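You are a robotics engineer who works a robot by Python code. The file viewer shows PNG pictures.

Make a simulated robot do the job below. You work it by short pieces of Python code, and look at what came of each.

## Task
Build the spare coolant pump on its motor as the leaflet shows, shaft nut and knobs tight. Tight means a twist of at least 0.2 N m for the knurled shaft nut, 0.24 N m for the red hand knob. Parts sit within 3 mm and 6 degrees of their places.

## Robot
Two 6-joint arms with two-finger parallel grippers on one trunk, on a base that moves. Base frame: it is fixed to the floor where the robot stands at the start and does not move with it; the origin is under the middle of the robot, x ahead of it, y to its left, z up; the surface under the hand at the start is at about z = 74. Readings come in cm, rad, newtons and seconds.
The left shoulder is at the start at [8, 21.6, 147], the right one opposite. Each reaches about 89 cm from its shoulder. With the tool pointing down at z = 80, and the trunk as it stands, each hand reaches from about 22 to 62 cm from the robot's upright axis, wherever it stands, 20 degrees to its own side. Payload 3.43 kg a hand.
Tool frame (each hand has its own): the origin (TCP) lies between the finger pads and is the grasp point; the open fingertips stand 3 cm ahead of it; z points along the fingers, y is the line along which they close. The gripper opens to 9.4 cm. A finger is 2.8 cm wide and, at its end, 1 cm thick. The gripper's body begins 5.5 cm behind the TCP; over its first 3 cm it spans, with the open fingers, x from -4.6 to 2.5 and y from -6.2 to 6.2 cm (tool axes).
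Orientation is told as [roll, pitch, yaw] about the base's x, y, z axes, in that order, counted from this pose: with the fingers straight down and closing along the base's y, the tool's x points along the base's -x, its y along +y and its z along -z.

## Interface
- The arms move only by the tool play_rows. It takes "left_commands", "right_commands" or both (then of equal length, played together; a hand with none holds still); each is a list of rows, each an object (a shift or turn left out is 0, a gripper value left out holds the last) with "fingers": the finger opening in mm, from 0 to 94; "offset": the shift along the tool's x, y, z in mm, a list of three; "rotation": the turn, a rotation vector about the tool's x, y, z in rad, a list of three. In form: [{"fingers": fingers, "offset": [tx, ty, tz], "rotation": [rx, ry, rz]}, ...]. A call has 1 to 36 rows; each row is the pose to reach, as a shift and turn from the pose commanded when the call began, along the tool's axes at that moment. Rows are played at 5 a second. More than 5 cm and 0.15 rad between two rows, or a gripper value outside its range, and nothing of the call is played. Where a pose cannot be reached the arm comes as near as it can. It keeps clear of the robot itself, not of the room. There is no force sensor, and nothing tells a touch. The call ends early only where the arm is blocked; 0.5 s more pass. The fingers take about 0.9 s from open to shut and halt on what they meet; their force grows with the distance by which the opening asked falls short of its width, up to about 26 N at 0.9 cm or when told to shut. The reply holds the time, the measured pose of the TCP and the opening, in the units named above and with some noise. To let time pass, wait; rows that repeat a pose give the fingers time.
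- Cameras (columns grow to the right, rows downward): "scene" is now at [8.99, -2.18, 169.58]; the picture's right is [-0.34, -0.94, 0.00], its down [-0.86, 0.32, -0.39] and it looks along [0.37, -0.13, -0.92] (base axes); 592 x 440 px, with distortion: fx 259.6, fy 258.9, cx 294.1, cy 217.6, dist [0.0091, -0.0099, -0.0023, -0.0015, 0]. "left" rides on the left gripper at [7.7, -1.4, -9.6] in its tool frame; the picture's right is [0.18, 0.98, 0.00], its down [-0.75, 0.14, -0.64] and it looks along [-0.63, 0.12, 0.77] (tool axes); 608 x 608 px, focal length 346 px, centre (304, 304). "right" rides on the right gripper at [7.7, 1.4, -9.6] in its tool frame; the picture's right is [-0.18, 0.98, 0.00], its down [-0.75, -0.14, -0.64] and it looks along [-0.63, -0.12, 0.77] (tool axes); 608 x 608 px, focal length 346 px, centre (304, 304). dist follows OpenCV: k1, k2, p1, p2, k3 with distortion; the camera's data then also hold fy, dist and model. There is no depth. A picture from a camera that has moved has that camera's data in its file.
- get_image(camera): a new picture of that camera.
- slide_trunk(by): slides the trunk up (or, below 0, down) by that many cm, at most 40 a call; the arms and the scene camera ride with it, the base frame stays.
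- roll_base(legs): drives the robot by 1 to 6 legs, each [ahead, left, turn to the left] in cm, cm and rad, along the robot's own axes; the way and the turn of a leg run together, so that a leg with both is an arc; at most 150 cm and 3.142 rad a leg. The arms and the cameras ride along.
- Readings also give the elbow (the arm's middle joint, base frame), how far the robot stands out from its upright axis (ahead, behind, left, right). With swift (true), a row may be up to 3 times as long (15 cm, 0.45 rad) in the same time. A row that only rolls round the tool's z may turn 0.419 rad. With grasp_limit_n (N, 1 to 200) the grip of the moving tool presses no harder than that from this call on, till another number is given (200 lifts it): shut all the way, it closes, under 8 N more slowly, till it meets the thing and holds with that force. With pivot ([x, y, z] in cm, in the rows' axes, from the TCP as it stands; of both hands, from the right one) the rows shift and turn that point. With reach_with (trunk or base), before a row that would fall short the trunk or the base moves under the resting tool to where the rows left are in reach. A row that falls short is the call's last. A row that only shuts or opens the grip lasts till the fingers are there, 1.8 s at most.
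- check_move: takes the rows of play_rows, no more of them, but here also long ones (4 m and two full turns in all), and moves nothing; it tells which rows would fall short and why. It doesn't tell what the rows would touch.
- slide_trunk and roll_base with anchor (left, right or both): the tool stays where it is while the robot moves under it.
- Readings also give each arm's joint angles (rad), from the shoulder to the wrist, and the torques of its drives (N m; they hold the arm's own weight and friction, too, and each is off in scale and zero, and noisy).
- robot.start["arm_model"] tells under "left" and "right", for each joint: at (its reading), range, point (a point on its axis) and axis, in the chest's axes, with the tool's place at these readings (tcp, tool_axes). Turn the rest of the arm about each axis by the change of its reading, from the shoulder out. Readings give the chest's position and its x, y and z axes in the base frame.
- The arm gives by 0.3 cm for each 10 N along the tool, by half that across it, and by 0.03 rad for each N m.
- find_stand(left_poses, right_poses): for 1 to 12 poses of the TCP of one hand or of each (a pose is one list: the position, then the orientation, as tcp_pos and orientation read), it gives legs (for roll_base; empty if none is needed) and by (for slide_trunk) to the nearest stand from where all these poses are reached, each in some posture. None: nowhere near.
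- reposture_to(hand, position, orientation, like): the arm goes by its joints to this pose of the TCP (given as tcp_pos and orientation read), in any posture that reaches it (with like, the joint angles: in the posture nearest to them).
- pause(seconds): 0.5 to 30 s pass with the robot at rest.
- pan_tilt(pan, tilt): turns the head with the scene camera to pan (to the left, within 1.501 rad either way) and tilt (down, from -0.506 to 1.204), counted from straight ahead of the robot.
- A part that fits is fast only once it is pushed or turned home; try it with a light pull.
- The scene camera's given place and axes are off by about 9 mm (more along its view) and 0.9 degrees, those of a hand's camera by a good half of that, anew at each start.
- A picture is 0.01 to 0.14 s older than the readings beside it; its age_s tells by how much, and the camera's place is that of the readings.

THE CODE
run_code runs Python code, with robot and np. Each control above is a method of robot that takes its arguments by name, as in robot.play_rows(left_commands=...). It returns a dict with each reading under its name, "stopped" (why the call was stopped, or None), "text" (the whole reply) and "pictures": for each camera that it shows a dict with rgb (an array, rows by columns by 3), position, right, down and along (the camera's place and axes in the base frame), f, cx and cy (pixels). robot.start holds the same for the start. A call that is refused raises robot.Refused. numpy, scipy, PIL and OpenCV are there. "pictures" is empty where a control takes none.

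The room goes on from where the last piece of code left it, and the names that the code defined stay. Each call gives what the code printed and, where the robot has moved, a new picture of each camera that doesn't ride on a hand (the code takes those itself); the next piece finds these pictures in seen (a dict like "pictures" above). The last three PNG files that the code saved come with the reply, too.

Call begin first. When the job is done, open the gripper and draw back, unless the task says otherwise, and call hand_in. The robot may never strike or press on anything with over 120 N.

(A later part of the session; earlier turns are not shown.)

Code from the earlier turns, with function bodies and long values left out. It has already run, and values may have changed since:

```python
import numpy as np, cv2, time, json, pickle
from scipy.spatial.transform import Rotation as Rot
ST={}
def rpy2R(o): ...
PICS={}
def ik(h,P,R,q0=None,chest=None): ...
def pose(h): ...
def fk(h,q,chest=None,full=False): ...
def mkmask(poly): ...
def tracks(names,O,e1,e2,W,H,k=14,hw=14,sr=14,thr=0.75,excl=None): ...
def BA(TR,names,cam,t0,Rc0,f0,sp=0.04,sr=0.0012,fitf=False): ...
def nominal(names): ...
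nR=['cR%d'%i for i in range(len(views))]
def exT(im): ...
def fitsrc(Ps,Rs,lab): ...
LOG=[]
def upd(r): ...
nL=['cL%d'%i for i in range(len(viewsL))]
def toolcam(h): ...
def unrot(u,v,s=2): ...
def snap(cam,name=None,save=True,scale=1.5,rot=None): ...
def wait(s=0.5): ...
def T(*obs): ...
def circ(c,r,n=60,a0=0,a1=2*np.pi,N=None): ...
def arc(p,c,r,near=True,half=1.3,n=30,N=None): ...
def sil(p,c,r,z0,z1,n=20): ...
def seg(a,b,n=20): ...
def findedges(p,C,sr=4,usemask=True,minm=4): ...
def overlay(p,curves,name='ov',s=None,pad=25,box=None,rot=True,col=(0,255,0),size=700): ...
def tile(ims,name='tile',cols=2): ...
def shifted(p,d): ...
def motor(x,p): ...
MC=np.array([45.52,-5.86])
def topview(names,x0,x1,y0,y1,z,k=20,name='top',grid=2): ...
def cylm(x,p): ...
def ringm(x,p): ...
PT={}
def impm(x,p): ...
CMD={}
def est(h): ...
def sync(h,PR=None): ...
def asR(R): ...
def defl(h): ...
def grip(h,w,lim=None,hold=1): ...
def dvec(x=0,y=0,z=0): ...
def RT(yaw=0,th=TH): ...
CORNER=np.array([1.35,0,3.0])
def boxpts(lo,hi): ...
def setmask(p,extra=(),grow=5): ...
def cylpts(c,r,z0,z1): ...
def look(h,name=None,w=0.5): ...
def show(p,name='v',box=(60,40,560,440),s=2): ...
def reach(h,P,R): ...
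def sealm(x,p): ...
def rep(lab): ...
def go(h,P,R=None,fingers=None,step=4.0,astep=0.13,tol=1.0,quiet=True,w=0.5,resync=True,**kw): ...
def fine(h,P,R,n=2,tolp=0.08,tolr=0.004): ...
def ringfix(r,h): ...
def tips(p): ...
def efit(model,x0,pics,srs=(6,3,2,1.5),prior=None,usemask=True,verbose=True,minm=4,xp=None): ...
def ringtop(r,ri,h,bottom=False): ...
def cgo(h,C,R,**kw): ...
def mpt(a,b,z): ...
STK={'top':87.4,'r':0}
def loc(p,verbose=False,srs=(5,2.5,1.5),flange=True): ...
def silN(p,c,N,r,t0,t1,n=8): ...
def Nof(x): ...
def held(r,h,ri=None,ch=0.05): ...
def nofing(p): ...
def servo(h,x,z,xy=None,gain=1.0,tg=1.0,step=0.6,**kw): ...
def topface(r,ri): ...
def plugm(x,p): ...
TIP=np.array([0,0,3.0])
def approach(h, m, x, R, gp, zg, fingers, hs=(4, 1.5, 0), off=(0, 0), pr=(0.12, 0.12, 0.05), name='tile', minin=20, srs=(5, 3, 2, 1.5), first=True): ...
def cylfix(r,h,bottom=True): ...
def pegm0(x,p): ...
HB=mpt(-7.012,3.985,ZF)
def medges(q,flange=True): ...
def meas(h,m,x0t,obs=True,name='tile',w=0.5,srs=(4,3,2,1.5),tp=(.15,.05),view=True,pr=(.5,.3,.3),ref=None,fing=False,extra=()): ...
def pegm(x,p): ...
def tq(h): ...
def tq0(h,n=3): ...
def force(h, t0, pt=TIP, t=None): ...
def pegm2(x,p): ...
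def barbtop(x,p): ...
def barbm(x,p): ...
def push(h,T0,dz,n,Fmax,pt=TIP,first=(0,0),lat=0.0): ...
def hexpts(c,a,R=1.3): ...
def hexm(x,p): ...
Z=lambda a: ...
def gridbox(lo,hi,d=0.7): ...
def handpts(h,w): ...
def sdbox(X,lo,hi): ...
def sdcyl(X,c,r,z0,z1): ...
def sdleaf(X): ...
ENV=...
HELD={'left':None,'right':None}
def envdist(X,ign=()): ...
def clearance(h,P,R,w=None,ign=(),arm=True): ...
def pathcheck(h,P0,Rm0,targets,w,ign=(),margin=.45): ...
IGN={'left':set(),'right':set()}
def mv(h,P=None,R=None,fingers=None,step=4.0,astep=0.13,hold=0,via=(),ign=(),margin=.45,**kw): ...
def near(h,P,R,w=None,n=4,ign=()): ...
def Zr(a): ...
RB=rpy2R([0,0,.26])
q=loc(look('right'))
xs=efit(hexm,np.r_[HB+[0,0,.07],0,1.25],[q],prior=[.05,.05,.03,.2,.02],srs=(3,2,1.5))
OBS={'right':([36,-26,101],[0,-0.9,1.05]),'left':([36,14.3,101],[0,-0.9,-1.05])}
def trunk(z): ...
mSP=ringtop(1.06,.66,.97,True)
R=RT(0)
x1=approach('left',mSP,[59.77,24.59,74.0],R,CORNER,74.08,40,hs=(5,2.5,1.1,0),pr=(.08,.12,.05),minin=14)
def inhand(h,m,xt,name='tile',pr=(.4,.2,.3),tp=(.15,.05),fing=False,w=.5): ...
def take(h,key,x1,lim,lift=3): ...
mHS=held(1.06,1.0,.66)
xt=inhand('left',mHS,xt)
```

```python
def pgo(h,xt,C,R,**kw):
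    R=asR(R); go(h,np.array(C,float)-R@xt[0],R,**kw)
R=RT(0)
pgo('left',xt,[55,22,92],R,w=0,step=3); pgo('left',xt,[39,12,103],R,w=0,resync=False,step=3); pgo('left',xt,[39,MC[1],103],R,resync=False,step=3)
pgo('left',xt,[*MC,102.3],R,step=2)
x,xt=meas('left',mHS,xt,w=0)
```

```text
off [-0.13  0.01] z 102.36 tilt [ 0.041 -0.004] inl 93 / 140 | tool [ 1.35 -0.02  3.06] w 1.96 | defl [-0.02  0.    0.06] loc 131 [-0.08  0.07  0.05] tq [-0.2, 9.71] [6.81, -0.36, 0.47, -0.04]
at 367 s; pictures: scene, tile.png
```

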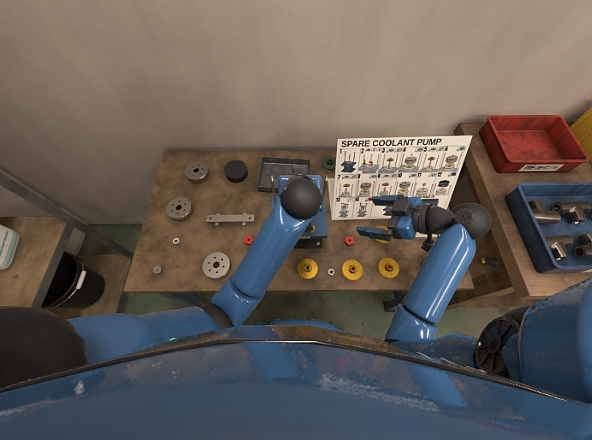

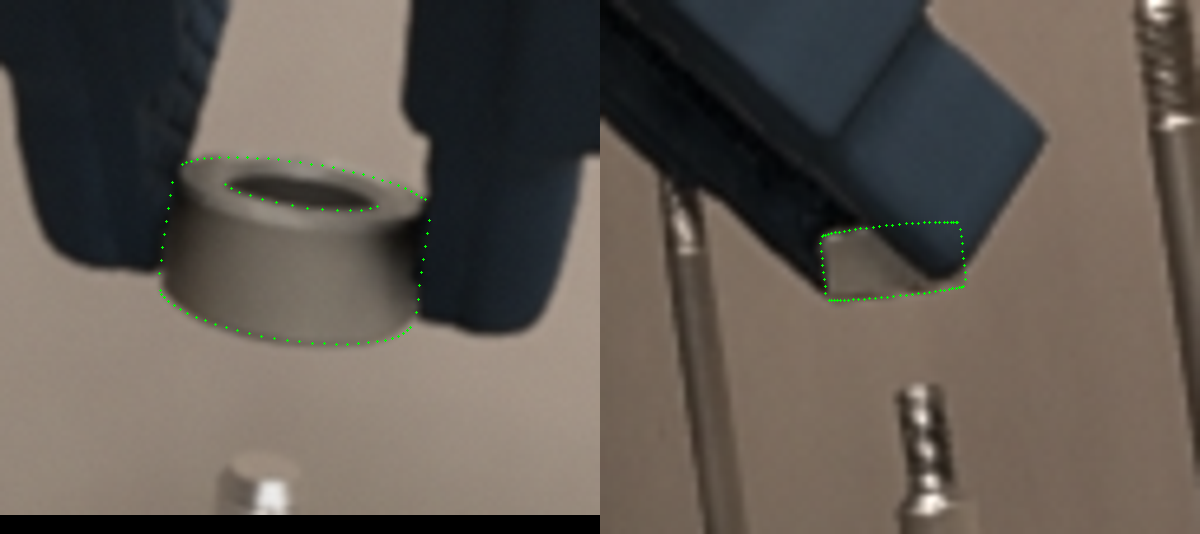

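```python
lib16=r'''
def dF(h,T0,q0,pt):
    # force with the gravity baseline carried along by a model fitted to the free-air log
    return force(h,T0+grav(h,ST[h+'_joint angles'])-grav(h,q0),pt)
def gfeat(h,q):
    P,R,pts,axs=fk(h,q,full=True); g=np.array([0,0,1.])
    d={1:[pts[3]-pts[1],np.cross(axs[1],pts[3]-pts[1])],3:[pts[5]-pts[3],np.cross(axs[3],pts[5]-pts[3])],5:[R[:,2]*10],6:[R[:,0]*10,R[:,1]*10]}
    F=[]
    for j in range(7): F.append([(np.cross(axs[j],v)@g if k>=j else 0) for k in(1,3,5,6) for v in d[k]]+[1])
    return np.array(F)
GW={}
def gfit(h):
    D={}
    for L in LOG: D[tuple(L[h+'_joint angles'])]=L[h+'_joint torques']
    Q=list(D); F=np.array([gfeat(h,q) for q in Q]); T=np.array([D[q] for q in Q]); W=[]
    for j in range(7):
        A=F[:,j]; w=np.ones(len(Q))
        for it in range(15):
            c=np.linalg.solve((A*w[:,None]).T@A+1e-3*np.eye(A.shape[1]),(A*w[:,None]).T@T[:,j]); r=T[:,j]-A@c; s=np.median(np.abs(r))*1.5+1e-3; w=1/(1+(r/s/2)**2)
        W.append(c); print(j,round(s,3),end='; ')
    GW[h]=np.array(W); print(len(Q))
def grav(h,q): return (gfeat(h,q)*GW[h]).sum(1)
def Fnow(h,pt=TIP,b=0): return force(h,grav(h,ST[h+'_joint angles'])+b,pt)
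def slide(h,m,x,xt,zs,Nt=None,Fmax=7,tg=0,gain=.8,b=0,**kw):
    for z in zs:
        servo(h,x,z,gain=gain,tg=tg,step=.35 if x[2]-z<1.3 else .6,ign=('shaft','seat','stack','held'))
        x,xt=meas(h,m,(xt[0],xt[1] if Nt is None else Nt),**kw); F=Fnow(h,xt[0],b); print('      F',F)
        if F[2]>Fmax or abs(x[2]-z)>.4: print('HALT'); break
    return x,xt
'''
exec(lib16); open('lib16.py','w').write(lib16)
gfit('left'); gfit('right'); print(Fnow('left'),Fnow('right'))
NT=RT(0).T@[0,0,1.]
x,xt=slide('left',mHS,x,xt,[101.2,99.9,99.35,98.5,97,95,93,91,89.3,88],Nt=NT,tp=(.02,.02))
```

```text
0 0.247; 1 0.309; 2 0.198; 3 0.21; 4 0.06; 5 0.054; 6 0.038; 159
0 0.198; 1 0.49; 2 0.091; 3 0.293; 4 0.047; 5 0.066; 6 0.023; 192
[ 0.2 -0.1  0.1] [ 0.2  0.1 -0.3]
off [-0.    0.01] z 101.26 tilt [0.016 0.003] inl 93 / 139 | tool [ 1.31 -0.02  3.09] w 1.96 | defl [-0.04  0.01  0.12] loc 149 [-0.04  0.05 -0.02] tq [-0.36, 9.95] [7.11, -0.37, 0.47, -0.06]
      F [ 0.7 -0.  -0.6]
off [0.03 0.06] z 99.91 tilt [-0.001 -0.006] inl 105 / 137 | tool [ 1.3  -0.02  3.08] w 1.96 | defl [-0.01  0.06  0.12] loc 175 [-0.1   0.14  0.03] tq [-0.27, 9.71] [7.28, -0.36, 0.5, -0.03]
      F [ 0.5  0.1 -0.5]
off [-0.04  0.04] z 99.30 tilt [ 0.003 -0.003] inl 96 / 135 | tool [ 1.31 -0.02  3.09] w 1.96 | defl [-0.06  0.09  0.08] loc 186 [-0.03  0.04  0.14] tq [-0.08, 10.31] [7.3, -0.37, 0.47, -0.02]
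      F [ 0.3  0.  -0.6]
off [ 0.02 -0.04] z 98.55 tilt [ 0.008 -0.001] inl 96 / 138 | tool [ 1.31 -0.01  3.09] w 1.96 | defl [-0.03  0.04  0.14] loc 196 [-0.11  0.05  0.06] tq [-0.3, 9.38] [7.11, -0.32, 0.56, -0.02]
      F [-0.3  0.4  0.3]
off [ 0.1  -0.01] z 96.99 tilt [0.015 0.005] inl 103 / 145 | tool [1.22 0.   3.19] w 1.93 | defl [-0.07  0.02  0.14] loc 208 [-0.12 -0.   -0.  ] tq [-0.16, 9.92] [7.4, -0.41, 0.52, -0.03]
      F [-0.1  0.2 -0.4]
off [ 0.03 -0.01] z 94.94 tilt [0.017 0.001] inl 88 / 137 | tool [1.22 0.01 3.2 ] w 1.93 | defl [-0.08  0.01  0.08] loc 205 [-0.09  0.03  0.05] tq [-0.14, 10.16] [7.24, -0.25, 0.51, -0.06]
      F [-0.6  0.8  0.3]
off [0.27 0.02] z 92.90 tilt [ 0.006 -0.001] inl 84 / 125 | tool [1.1  0.03 3.41] w 1.93 | defl [-0.05  0.01  0.05] loc 184 [-0.04 -0.    0.02] tq [0.0, 9.15] [7.66, -0.49, 0.38, -0.06]
      F [ 0.3 -0.3 -0.4]
off [0.18 0.01] z 91.14 tilt [ 0.003 -0.001] inl 77 / 124 | tool [1.14 0.01 3.34] w 1.93 | defl [0.13 0.03 0.15] loc 172 [-0.11  0.04  0.03] tq [-1.35, 6.78] [6.57, 0.42, -0.09, -0.03]
      F [3.3 1.3 2.3]
off [-0.01  0.  ] z 89.53 tilt [ 0.006 -0.002] inl 75 / 117 | tool [1.23 0.01 3.17] w 1.93 | defl [0.26 0.03 0.32] loc 147 [-0.09  0.1   0.01] tq [-1.74, 5.65] [5.89, 0.59, -0.47, -0.02]
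      F [5.  1.  3.2]
off [ 0.22 -0.01] z 87.85 tilt [-0.004 -0.004] inl 76 / 112 | tool [ 1.1  -0.    3.39] w 1.93 | defl [0.22 0.03 0.23] loc 112 [-0.03  0.1   0.  ] tq [-2.26, 4.83] [5.8, 0.91, -0.7, -0.02]
      F [7.2 1.2 3. ]
at 383 s; pictures: scene, tile.png
```

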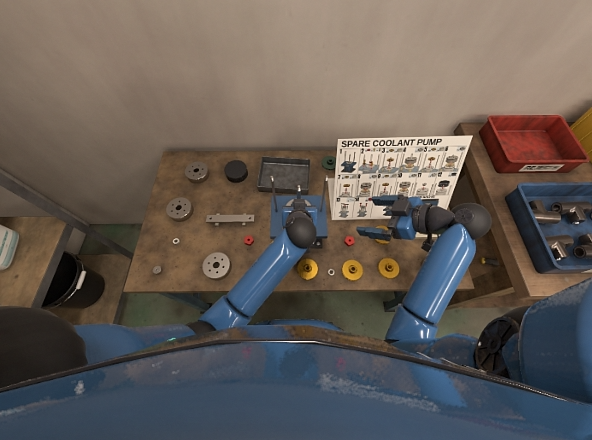

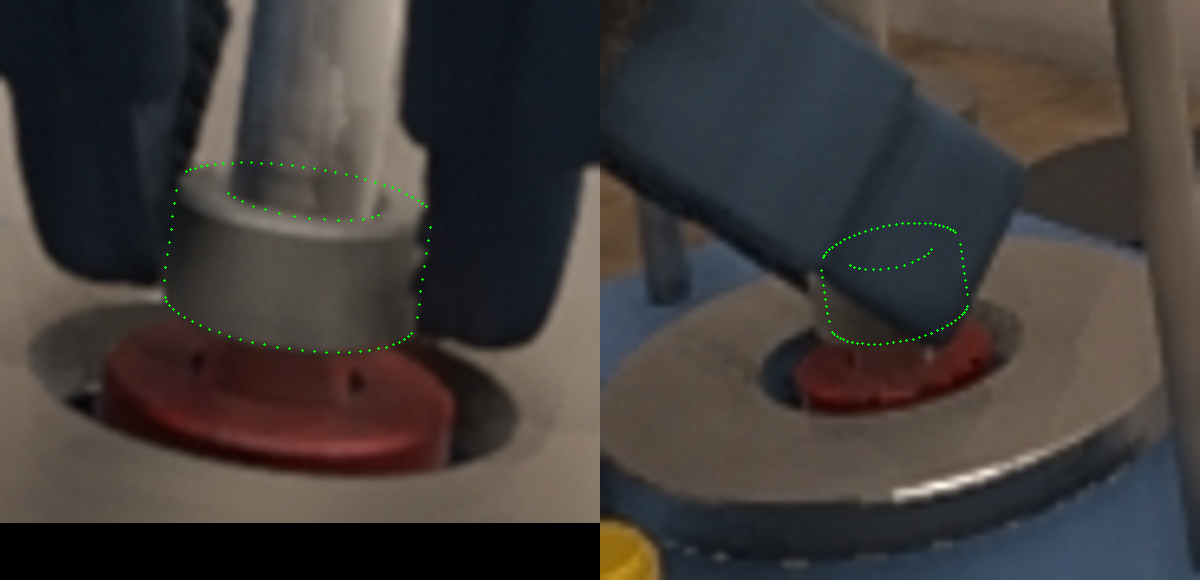

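```python
lib17=r'''
def fslide(h,xt,zs,Fmax=6,b=0,k=0.03,step=.6,ign=('shaft','seat','stack','held')):
    # on the shaft: lateral by force, height by reading
    F=Fnow(h,xt[0],b); q=loc(look(h,w=0)); c=q['tcp']+q['R']@xt[0]
    for z in zs:
        d=np.r_[np.clip(k*F[:2]*(np.abs(F[:2])>1.0),-.25,.25),z-c[2]]
        mv(h,CMD[h][0]+d,step=step if abs(d[2])>1.2 else .25,ign=ign); q=loc(look(h)); c=q['tcp']+q['R']@xt[0]; F=Fnow(h,xt[0],b)
        print('  off',(c[:2]-MC).round(2),'z %.2f'%c[2],'F',F,'w',ST[h+'_gripper_width'])
        if F[2]>Fmax: print('  contact'); break
    return c,F
def touch(h,xt,dz=.12,n=6,Fc=3.5,b=0,k=.03,ign=('shaft','seat','stack','held')):
    F=Fnow(h,xt[0],b)
    for i in range(n):
        mv(h,CMD[h][0]+np.r_[np.clip(k*F[:2]*(np.abs(F[:2])>1.5),-.15,.15),-dz],step=.15,ign=ign); q=loc(look(h)); c=q['tcp']+q['R']@xt[0]; F=Fnow(h,xt[0],b)
        print('  off',(c[:2]-MC).round(2),'z %.2f'%c[2],'F',F)
        if F[2]>Fc: break
    return c,F
'''
exec(lib17); open('lib17.py','w').write(lib17)
xt=(np.array([1.24,0,3.17]),NT)
c,F=fslide('left',xt,[87.85,87.6]); c,F=touch('left',xt,n=4)
mv('left',CMD['left'][0]+[0,0,.03*max(F[2],0)+.03],ign=('seat','shaft')); grip('left',34)
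mv('left',CMD['left'][0]+[-3,0,5],step=1.5,ign=('shaft',)); q=loc(look('left')); qo=loc(look('right','obs',0))
def onshaft(r,h,top=True):
    def m(x,p):
        c=np.array(x[:3]); a=arc(p,c+[0,0,h-.03],r,False,1.5)
        return [a[:7],a[-7:],arc(p,c+[0,0,.02],r,True,1.4)]+sil(p,c,r,c[2]+.15,c[2]+h-.15,6)
    return m
m=onshaft(1.06,1.0); xs=efit(m,[*MC,87.35],[q,qo],prior=[.04,.04,.5],srs=(4,3,2))
tile([overlay(a,m(xs,a),name=None,size=600,pad=45) for a in(q,qo)])
```

```text
off [-0.03  0.06] z 87.77 F [ 2.1 -0.7  0.8] w 1.93
  off [-0.03  0.06] z 87.63 F [2.5 0.  0.3] w 1.93
  off [-0.03  0.06] z 87.50 F [ 1.1  0.1 -1.4]
  off [-0.01  0.05] z 87.36 F [-0.2 -0.1 -0. ]
  off [-0.    0.05] z 87.35 F [-0.9  0.7  3.8]
fit [45.512 -5.849 87.383] n 111 inl 83 med 0.29
at 390 s; pictures: scene, tile.png
```

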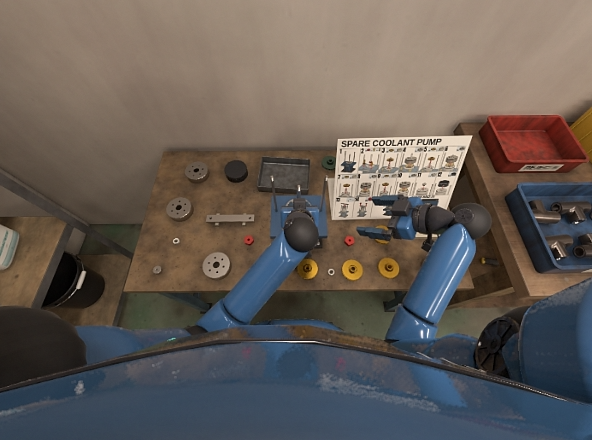

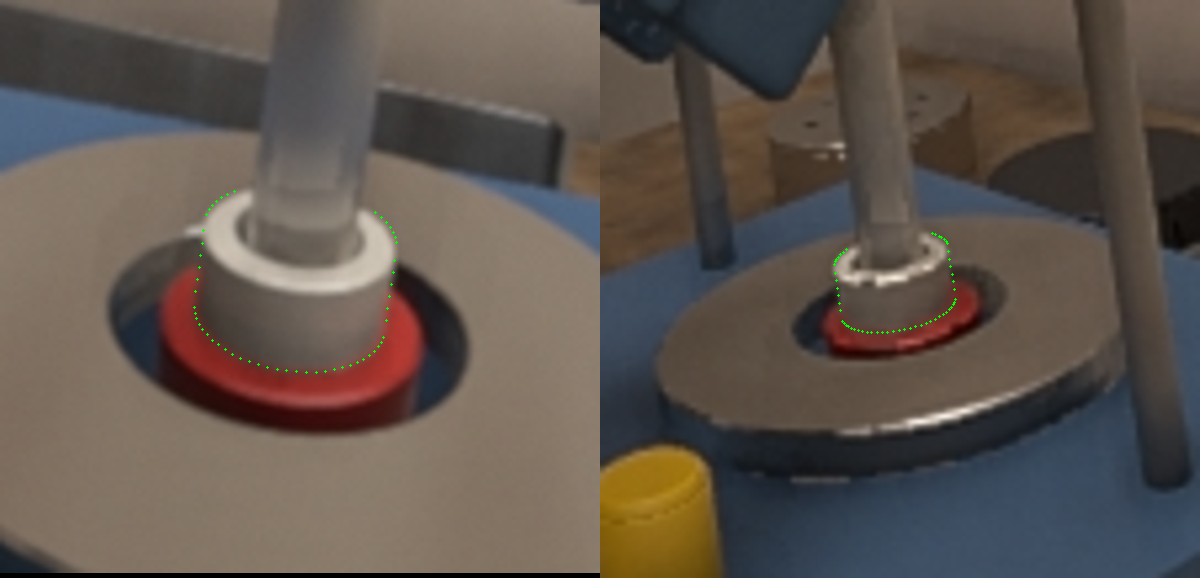

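```python
STK['top']=88.4
mv('left',CMD['left'][0]+[-5,0,5],ign=('shaft',)); go('left',[35,10,101],[0,-.8,-.6],fingers=94,w=0); go('left',*OBS['left'],resync=False)
def impfix(x,p):
    c=np.array(x[:3]); return [arc(p,c+[0,0,.98],3.457,False,1.6,40),arc(p,c+[0,0,.98],1.52,True,1.3),arc(p,c+[0,0,1.97],.72,True,1.3,14),arc(p,c+[0,0,1.96],.99,False,1.4,16)]
R=RT(0); P=np.array([42.05,-36.2,75.1])-R@CORNER; print(reach('right',P,R),near('right',P,R,4))
cgo('right',[40,-35,88],R,fingers=40); IGN['right']={'impC','impCh'}
x1=approach('right',impfix,[42.05,-36.2,73.96],R,CORNER,75.08,40,hs=(4,2.4,1.2,0),pr=(.08,.12,.05),minin=20)
```

```text
(array([ 0.43, -0.21,  0.  ,  1.6 ,  0.47, -0.71, -0.68]), 0.94) {'impC': 0.06, 'impCh': 1.0, 'table': 1.06, 'impDh': 2.19}
dz 4 part [ 42.04 -36.18  73.95] inl 93 / 99 grip pt - goal [ 0.   -0.05  0.12] rot [-4.  1.  0.]
dz 2.4 part [ 42.04 -36.07  73.96] inl 83 / 92 grip pt - goal [ 0.05  0.04 -0.06] rot [ 5. -1.  0.]
dz 1.2 part [ 42.03 -36.14  73.94] inl 84 / 97 grip pt - goal [ 0.    0.04 -0.03] rot [-3. -0.  0.]
dz 0 part [ 42.02 -36.17  73.99] inl 62 / 75 grip pt - goal [-0.03  0.    0.03] rot [-4. -1. -0.]
at 403 s; pictures: scene, tile.png
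```

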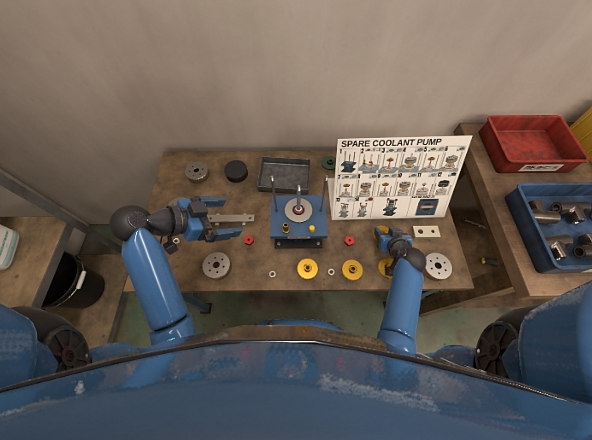

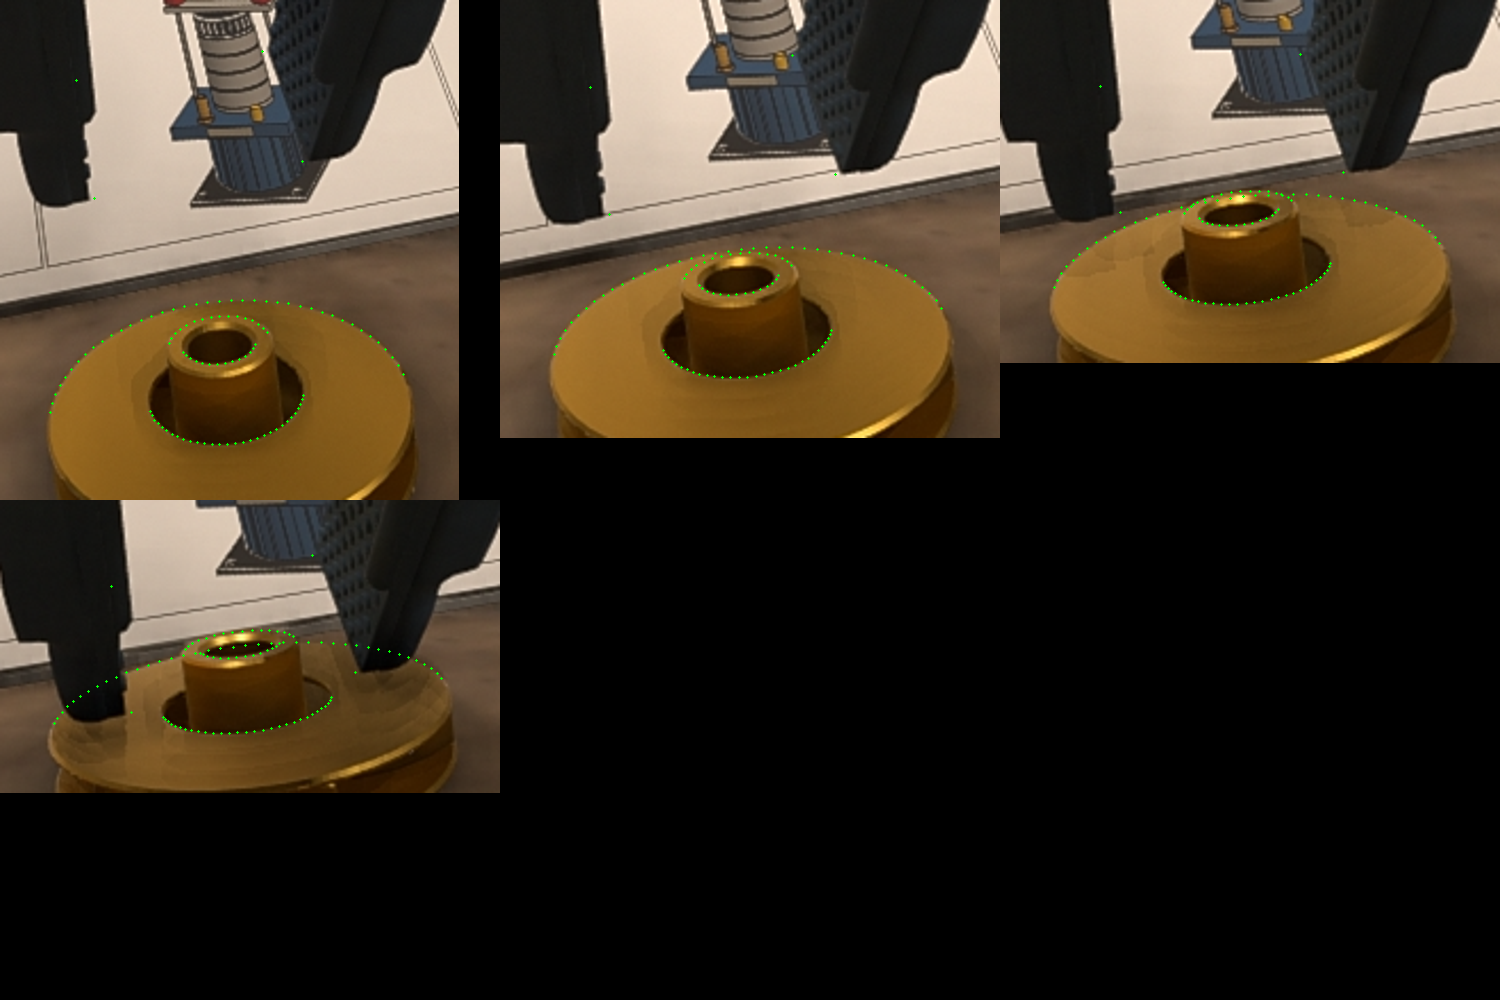

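```python
def impheld(x,p):
    c=np.array(x[:3]); N=Nof(x); t=c+N*.98; up=(p['position']-t)@N>0; dn=(p['position']-c)@N>0
    o=[arc(p,t,3.46,not up,1.5,40,N=N),arc(p,c+N*.02,3.46,dn,1.5,40,N=N)]
    if (p['position']-t)@N>2.5: o+=[arc(p,t,1.52,True,1.2,20,N=N)]
    return o
xt=take('right','impC',x1,22,lift=1.5); xt=inhand('right',impheld,xt,fing=True); wait(1.5); xt=inhand('right',impheld,xt,fing=True); print(Fnow('right'))
```

```text
width 2.04
expected [2.12 0.   3.81]
in hand [ 2.14 -0.01  3.87] tilt [-0.014  0.008] inl 54 / 80 w 2.04
in hand [ 2.14 -0.01  3.87] tilt [-0.018  0.01 ] inl 55 / 78 w 2.04
[-0.7  0.1 -0.6]
at 408 s; pictures: scene, tile.png
```

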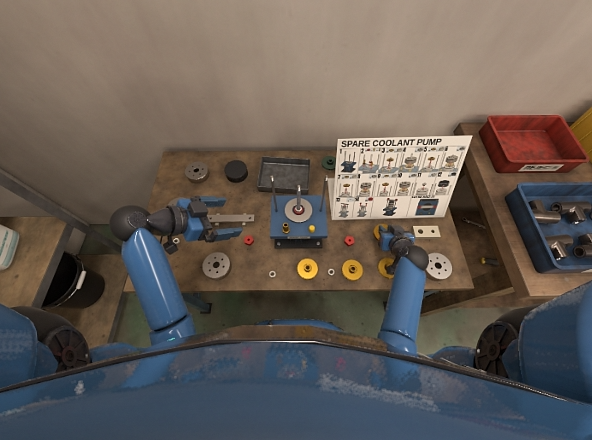

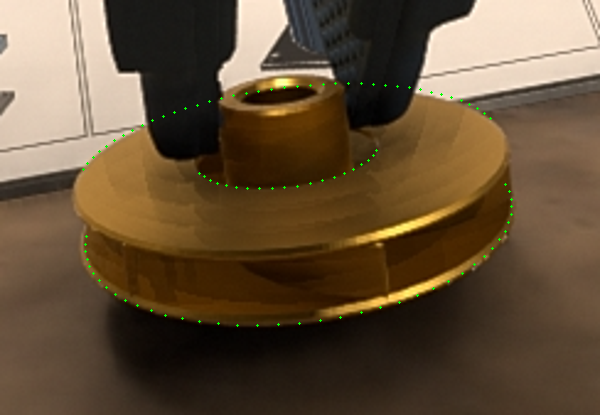

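```python
def sethold(h,xt,r,ht):
    HELD[h]=np.vstack([circ(xt[0]+xt[1]*z,r,32,N=xt[1]) for z in (0,ht/2,ht)]+[circ(xt[0],r/2,16,N=xt[1])])
def carry(h,xt,R,zc=103,zo=102.3,xf=38.5,first=None,step=3):
    s=1 if h=='left' else -1
    if first is not None: pgo(h,xt,*first,w=0,step=step)
    pgo(h,xt,[xf,MC[1]+s*15,zc],R,w=0,step=step,resync=first is None); pgo(h,xt,[xf,MC[1],zc],R,resync=False,step=step)
    pgo(h,xt,[*MC,zo],R,step=2)
sethold('right',xt,3.5,1.0); R=RT(0)
carry('right',xt,R,first=([40,-35,88],R))
x,xt=meas('right',impheld,xt,w=0,fing=True,tp=(.05,.03))
```

```text
NOTE: ['right hand out of reach, approached as far as the arm can: row 7 (row 7: joint 3 at its end (1 is at the shoulder); short by 1.1 cm and 0.0 rad)']
right t 413.6 P [ 37.33  -6.65 106.23] rpy [-0.005 -0.784  0.003] w 2.04 q [-0.74 -0.05  0.    2.38 -0.5  -1.67  0.51] 
Traceback (most recent call last):
  File "code72", line 10, in <module>
    carry('right',xt,R,first=([40,-35,88],R))
    ~~~~~^^^^^^^^^^^^^^^^^^^^^^^^^^^^^^^^^^^^
  File "code72", line 7, in carry
    pgo(h,xt,[xf,MC[1]+s*15,zc],R,w=0,step=step,resync=first is None); pgo(h,xt,[xf,MC[1],zc],R,resync=False,step=step)
                                                                       ~~~^^^^^^^^^^^^^^^^^^^^^^^^^^^^^^^^^^^^^^^^^^^^^
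  File "code67", line 3, in pgo
    R=asR(R); go(h,np.array(C,float)-R@xt[0],R,**kw)
              ~~^^^^^^^^^^^^^^^^^^^^^^^^^^^^^^^^^^^^
RuntimeError: fell short: [ 0.056 -0.802 -1.021]
at 414 s; pictures: scene
```

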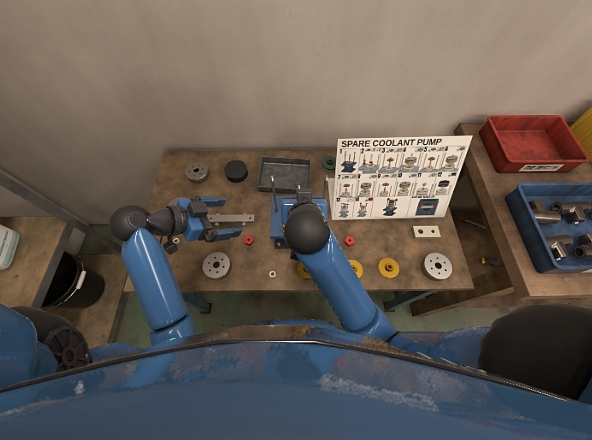

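```python
lib18=r'''
_mv1=mv
def mv(h,P=None,R=None,fingers=None,step=4.0,astep=0.13,hold=0,via=(),ign=(),margin=.45,**kw):
    P0,Rm0=CMD[h]; Pb=P0 if P is None else np.array(P,float); Rb=Rm0 if R is None else asR(R)
    rv=Rot.from_matrix(Rm0.T@Rb).as_rotvec(); n=int(max(np.linalg.norm(Pb-P0)/4,np.linalg.norm(rv)/.3))+1; q=None
    if not via:
        for i in range(1,n+1):
            q,m=ik(h,P0+(Pb-P0)*i/n,Rm0@Rot.from_rotvec(rv*i/n).as_matrix(),q)
            if m<.03: raise RuntimeError('joint range: %s at %d/%d'%(q.round(2),i,n))
    return _mv1(h,P,R,fingers,step,astep,hold,via,ign,margin,**kw)
'''
exec(lib18); open('lib18.py','w').write(lib18)
wait(); trunk(143)
pgo('right',xt,[*MC,102.3],R,step=2)
x,xt=meas('right',impheld,xt,w=0,fing=True,tp=(.05,.03))
```

```text
chest 142.5
off [-0.01 -0.1 ] z 102.38 tilt [-0.003  0.008] inl 107 / 146 | tool [2.15 0.02 3.9 ] w 2.04 | defl [-0.01 -0.12  0.11] loc 119 [ 0.05 -0.07  0.12] tq [-0.19, 10.06] [7.29, -0.51, 0.91, 0.01]
at 418 s; pictures: scene, tile.png
```

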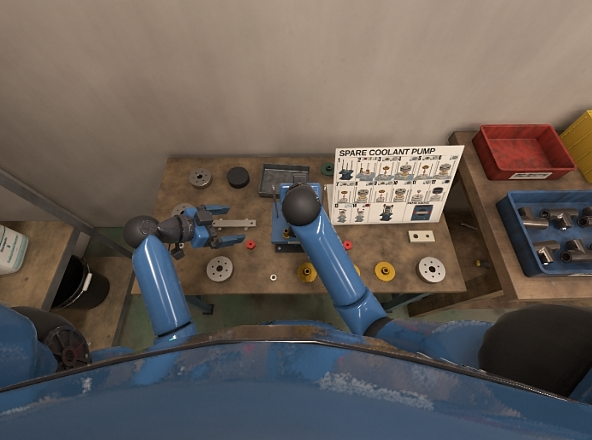

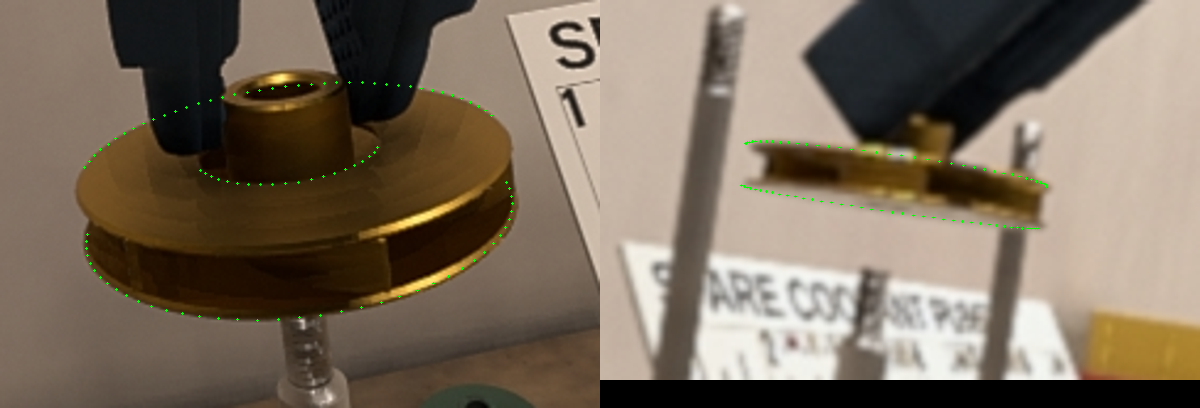

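```python
b=tq0('right',2)-grav('right',ST['right_joint angles']); print(b)
x,xt=slide('right',impheld,x,xt,[101.2,99.9,99.3,98.6,97.6],b=b,fing=True,tp=(.03,.02),tg=.5,Fmax=5)
if x[2]<97.9:
    c,F=fslide('right',xt,[96,94,92,90,88.7],b=b)
    if F[2]<6: c,F=touch('right',xt,b=b)
```

```text
[ 0.063  0.837  0.005  0.609 -0.07   0.167 -0.009]
off [-0.1 -0. ] z 101.20 tilt [-0.001 -0.   ] inl 112 / 156 | tool [2.17 0.02 3.86] w 2.04 | defl [-0.08 -0.12  0.09] loc 135 [-0.01  0.05  0.08] tq [-0.15, 10.58] [7.36, -0.52, 0.9, -0.01]
      F [ 0.   0.1 -0.2]
off [-0.01  0.14] z 99.92 tilt [ 0.003 -0.004] inl 108 / 145 | tool [2.18 0.03 3.84] w 2.04 | defl [-0.05  0.01  0.1 ] loc 160 [0.01 0.01 0.07] tq [-0.22, 10.18] [7.53, -0.51, 0.91, 0.01]
      F [ 0.1 -0.  -0.2]
off [-0.13 -0.05] z 99.37 tilt [ 0.007 -0.009] inl 102 / 149 | tool [2.23 0.03 3.75] w 2.04 | defl [-0.08 -0.07  0.14] loc 167 [ 0.04 -0.02  0.11] tq [-0.14, 9.92] [7.58, -0.51, 0.93, -0.01]
      F [-0.1  0.  -0. ]
off [-0.01  0.05] z 98.57 tilt [ 0.01  -0.003] inl 113 / 151 | tool [2.24 0.03 3.75] w 2.04 | defl [-0.04  0.01  0.12] loc 172 [-0.02 -0.05  0.01] tq [-0.3, 10.08] [7.83, -0.48, 0.96, 0.01]
      F [ 0.3 -0.2 -0.5]
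off [ 0.02 -0.03] z 97.55 tilt [ 0.008 -0.003] inl 122 / 148 | tool [2.23 0.03 3.77] w 2.04 | defl [-0.06 -0.05  0.08] loc 187 [0.02 0.06 0.06] tq [-0.02, 10.19] [7.9, -0.64, 0.91, -0.03]
      F [ 0.   0.4 -0.7]
  off [ 0.06 -0.02] z 96.04 F [-0.6  0.3  0.1] w 2.03
  off [ 0.08 -0.02] z 93.97 F [ 0.6  0.2 -0.8] w 1.95
  off [0.1  0.02] z 92.04 F [ 0.3  0.2 -0.6] w 1.95
  off [0.07 0.03] z 90.03 F [0.4 0.2 0. ] w 1.95
  off [ 0.08 -0.03] z 88.74 F [ 0.9  0.7 -0.2] w 1.95
  off [ 0.09 -0.03] z 88.58 F [-0.1  0.4 -0.2]
  off [ 0.09 -0.02] z 88.43 F [ 0.1  0.2 -0.6]
  off [ 0.07 -0.02] z 88.37 F [1.7 0.1 2.6]
  off [ 0.08 -0.01] z 88.36 F [ 0.5 -0.6  6.5]
at 438 s; pictures: scene, tile.png
```

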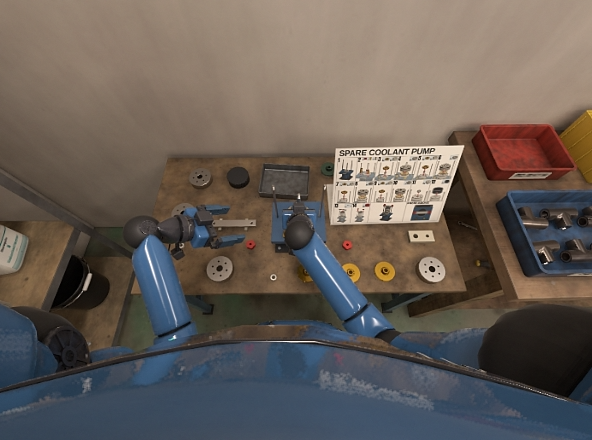

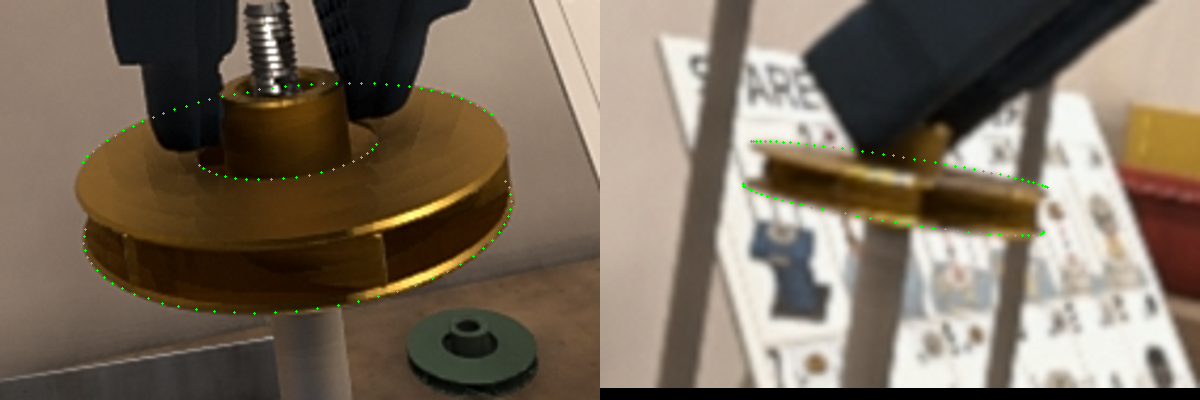

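```python
def release(h,F,w,back=(-3,0,5),ign=('shaft','seat','stack','held')):
    mv(h,CMD[h][0]+[0,0,.03*max(F[2],0)+.02],ign=ign); grip(h,w,lim=200); HELD[h]=None
    mv(h,CMD[h][0]+np.array(back),step=1.5,ign=ign); o='left' if h=='right' else 'right'
    return loc(look(h)),loc(look(o,'obs',0))
q,qo=release('right',F,34)
xs=efit(impheld,[*MC,88.36,0,0],[q,qo],prior=[.05,.05,.5,.05,.05],srs=(4,3,2))
tile([overlay(a,impheld(xs,a),name=None,size=600,pad=45) for a in(q,qo)])
STK['top']=90.4; ENV['stack']=('c',MC,3.5,86,89.4)
def holesm(x,p):
    return [circ([x[0]+x[4]*np.cos(x[3]+k*np.pi/3),x[1]+x[4]*np.sin(x[3]+k*np.pi/3),x[2]],x[5],12) for k in range(6)]
CASANG={}
for k,ns,a0 in (('casA',nL,-.3),('casB',nL,.03),('casC',nL+['sL3'],.25),('casD',nR,-.13)):
    c=PT[k]; xx=efit(holesm,[c[0],c[1],c[2],a0,2.6,.32],ns,prior=[.05,.05,.03,.3,.1,.05],srs=(3,2,1.5)); CASANG[k]=xx[3]
```

```text
fit [45.514 -5.869 88.337  0.002 -0.002] n 188 inl 141 med 0.25
fit [69.73  34.811 76.976 -0.274  2.595  0.293] n 533 inl 528 med 0.14
fit [52.535 38.44  76.991  0.055  2.597  0.283] n 731 inl 725 med 0.1
fit [30.479 21.599 76.987  0.267  2.608  0.297] n 276 inl 227 med 0.26
fit [ 29.621 -52.103  76.93   -0.136   2.609   0.319] n 478 inl 472 med 0.11
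at 441 s; pictures: scene, tile.png
```

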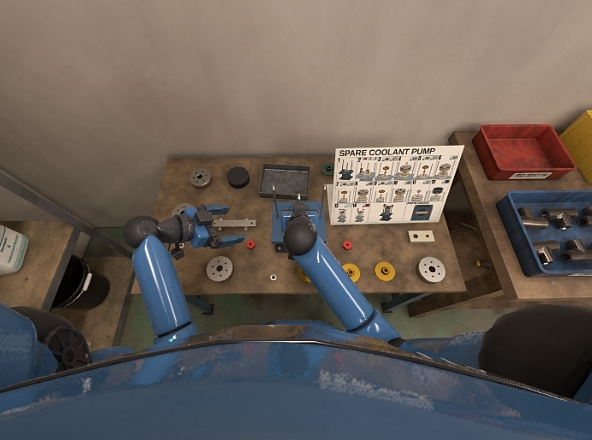

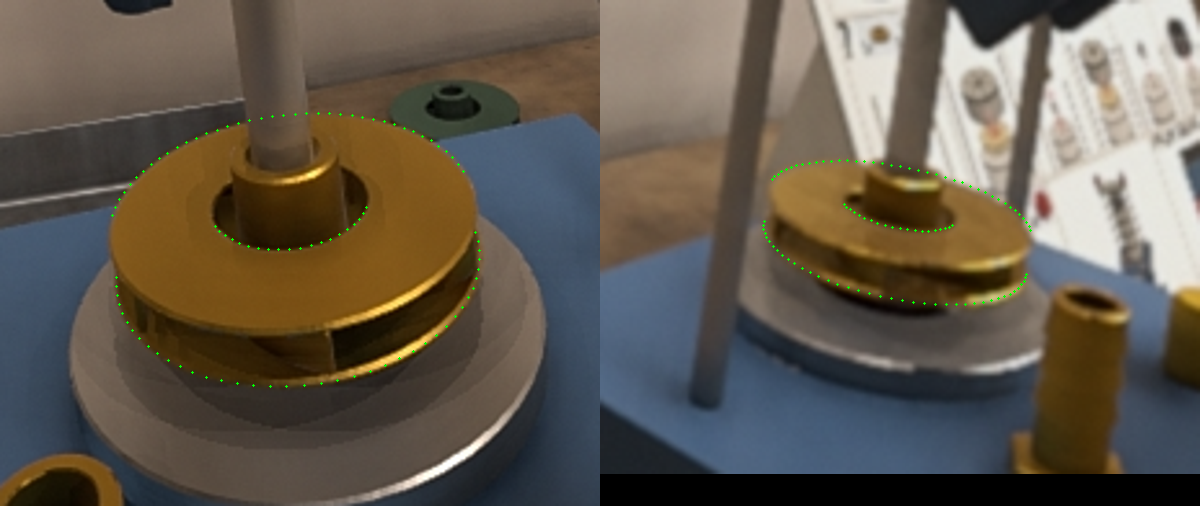

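```python
mv('right',CMD['right'][0]+[-4,0,5],ign=('shaft',)); go('right',[36,-20,101],[0,-.8,.6],fingers=94,w=0); go('right',*OBS['right'],resync=False)
def casfix(a):
    def m(x,p):
        c=np.array(x[:3]); t=c+[0,0,2.98]; o=[arc(p,t-[0,0,.02],4.47,False,1.5,40),arc(p,t,1.13,True,1.3,16),arc(p,c+[0,0,.03],4.48,True,1.2,30)]
        return o+[circ(t+[2.6*np.cos(a+k*np.pi/3),2.6*np.sin(a+k*np.pi/3),0],.3,10) for k in range(6)]
    return m
R=RT(.579); P=np.array([52.53,38.44,74.5])-R@CORNER; print(reach('left',P,R),near('left',P,R,9.4))
go('left',[40,24,96],RT(0),w=0); trunk(137); print(reach('left',P,R))
cgo('left',[52.5,38.4,84],R); IGN['left']={'casB','table'}
x1=approach('left',casfix(.055),[52.53,38.44,74.0],R,CORNER,74.5,94,hs=(6,4,3.0),pr=(.12,.12,.05),minin=20)
```

```text
(array([ 0.31,  0.21,  0.  ,  0.96, -0.45, -0.44,  0.61]), 0.93) {'casB': 0.18, 'table': 0.46, 'bar': 2.64, 'spB': 5.66}
chest 137.32
(array([ 0.31,  0.13,  0.  ,  1.24, -0.33, -0.63,  0.46]), 1.2)
dz 6 part [52.66 38.41 74.04] inl 112 / 122 grip pt - goal [-0.05 -0.1   0.05] rot [ 4.  1. -1.]
dz 4 part [52.61 38.41 73.97] inl 123 / 132 grip pt - goal [ 0.12  0.05 -0.14] rot [-3.  1. -0.]
dz 3.0 part [52.66 38.44 74.02] inl 117 / 126 grip pt - goal [-0.04 -0.06 -0.01] rot [-4. -5. -0.]
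at 456 s; pictures: scene, tile.png
```

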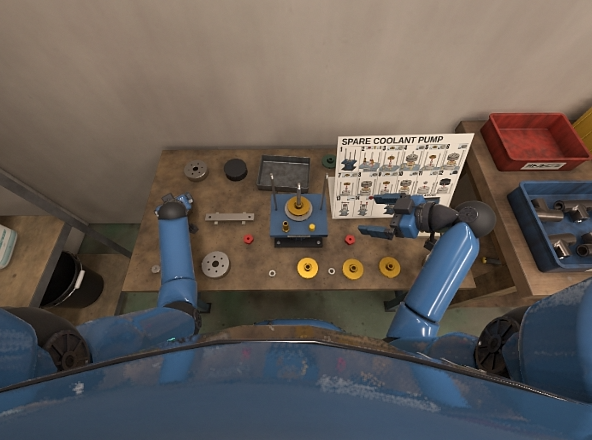

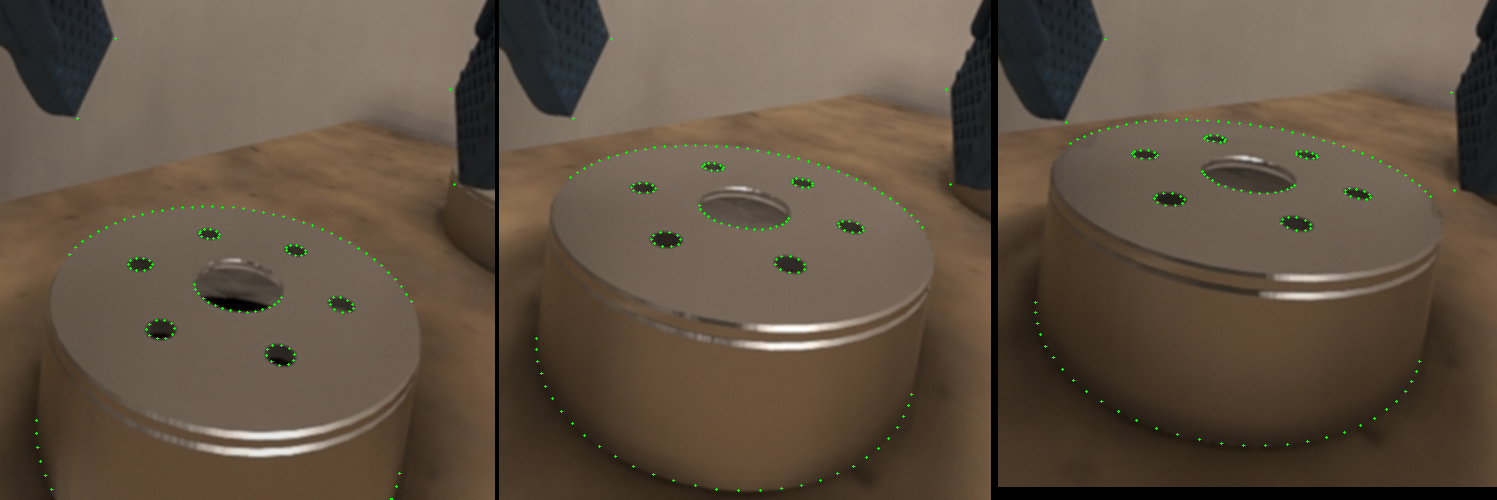

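```python
def sink(h,m,x1,gp,zs,Fmax=4):
    p=approach.p
    for z in zs:
        g=p['tcp']+p['R']@gp; mv(h,CMD[h][0]+np.r_[(x1[:2]-g[:2])*.7,z-g[2]],step=.4); p=look(h); x1=efit(m,x1,[p],srs=(3,2,1.5),prior=(.08,.08,.04),verbose=False); F=Fnow(h,gp); g=p['tcp']+p['R']@gp
        print(' z %.2f'%g[2],'off',(g[:2]-x1[:2]).round(2),'in tool y %.2f'%((p['R'].T@(x1[:3]-p['tcp']))[1]),'inl',efit.inl,'F',F)
        if F[2]>Fmax: raise RuntimeError('touch')
    approach.p=p; return x1
def casheld(x,p):
    c=np.array(x[:3]); N=Nof(x); t=c+N*2.97; up=(p['position']-t)@N>0; dn=(p['position']-c)@N>0
    o=[arc(p,t,4.47,not up,1.35,36,N=N),arc(p,c+N*.02,4.48,dn,1.35,36,N=N)]+silN(p,c,N,4.5,.2,2.5,10)
    if (p['position']-t)@N>1.2: o+=[arc(p,t+N*.02,1.13,True,1.3,16,N=N)]
    return o
x1=sink('left',casfix(.055),x1,CORNER,[76.5,75.5,74.6])
xt=take('left','casB',x1,200,lift=1.5); xt=inhand('left',casheld,xt,fing=True,tp=(.05,.03)); wait(1.5); xt=inhand('left',casheld,xt,fing=True,tp=(.05,.03)); print(Fnow('left'))
```

```text
z 76.36 off [0.08 0.03] in tool y 0.03 inl 115 F [ 0.8  0.4 -0.9]
 z 75.63 off [0.02 0.03] in tool y -0.01 inl 116 F [ 0.4  0.4 -0.4]
 z 74.64 off [ 0.01 -0.04] in tool y 0.04 inl 90 F [ 0.3  0.  -0.1]
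width 8.81
expected [1.81 0.   3.48]
in hand [1.77 0.   3.49] tilt [0. 0.] inl 63 / 69 w 8.81
in hand [ 1.77 -0.    3.48] tilt [-0.001  0.001] inl 60 / 66 w 8.81
[-1.1 -1.  -2.4]
at 465 s; pictures: scene, tile.png
```

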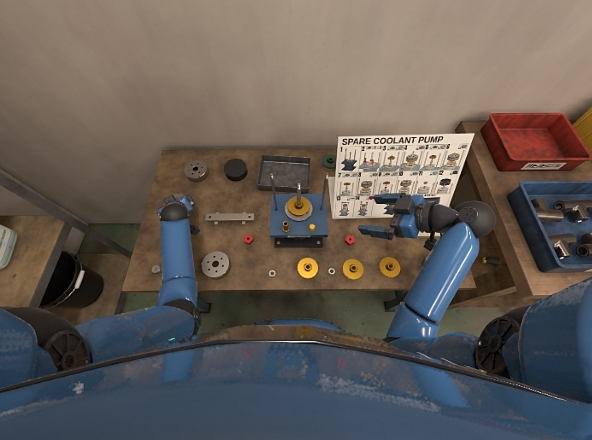

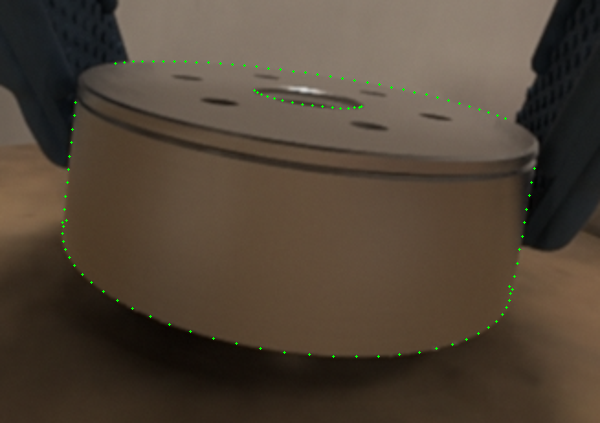

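```python
sethold('left',xt,4.5,3.0); R=RT(0)
pgo('left',xt,[50,34,88],RT(.4),step=3); trunk(141)
carry('left',xt,R,xf=37.5)
x,xt=meas('left',casheld,xt,w=0,fing=True,tp=(.03,.02)); show(PICS['left'],'v'); print(near('left',*pose('left')))
```

```text
chest 140.96
off [-0.07  0.24] z 102.39 tilt [ 0.002 -0.014] inl 157 / 172 | tool [1.77 0.   3.49] w 8.81 | defl [-0.07  0.21  0.09] loc 121 [-0.09  0.14  0.01] tq [-0.27, 11.07] [8.98, -0.7, 0.94, -0.03]
{'rodL': 0.87, 'rodR': 1.0, 'shaft': 2.13, 'barb': 12.06}
at 476 s; pictures: scene, tile.png, v.png
```

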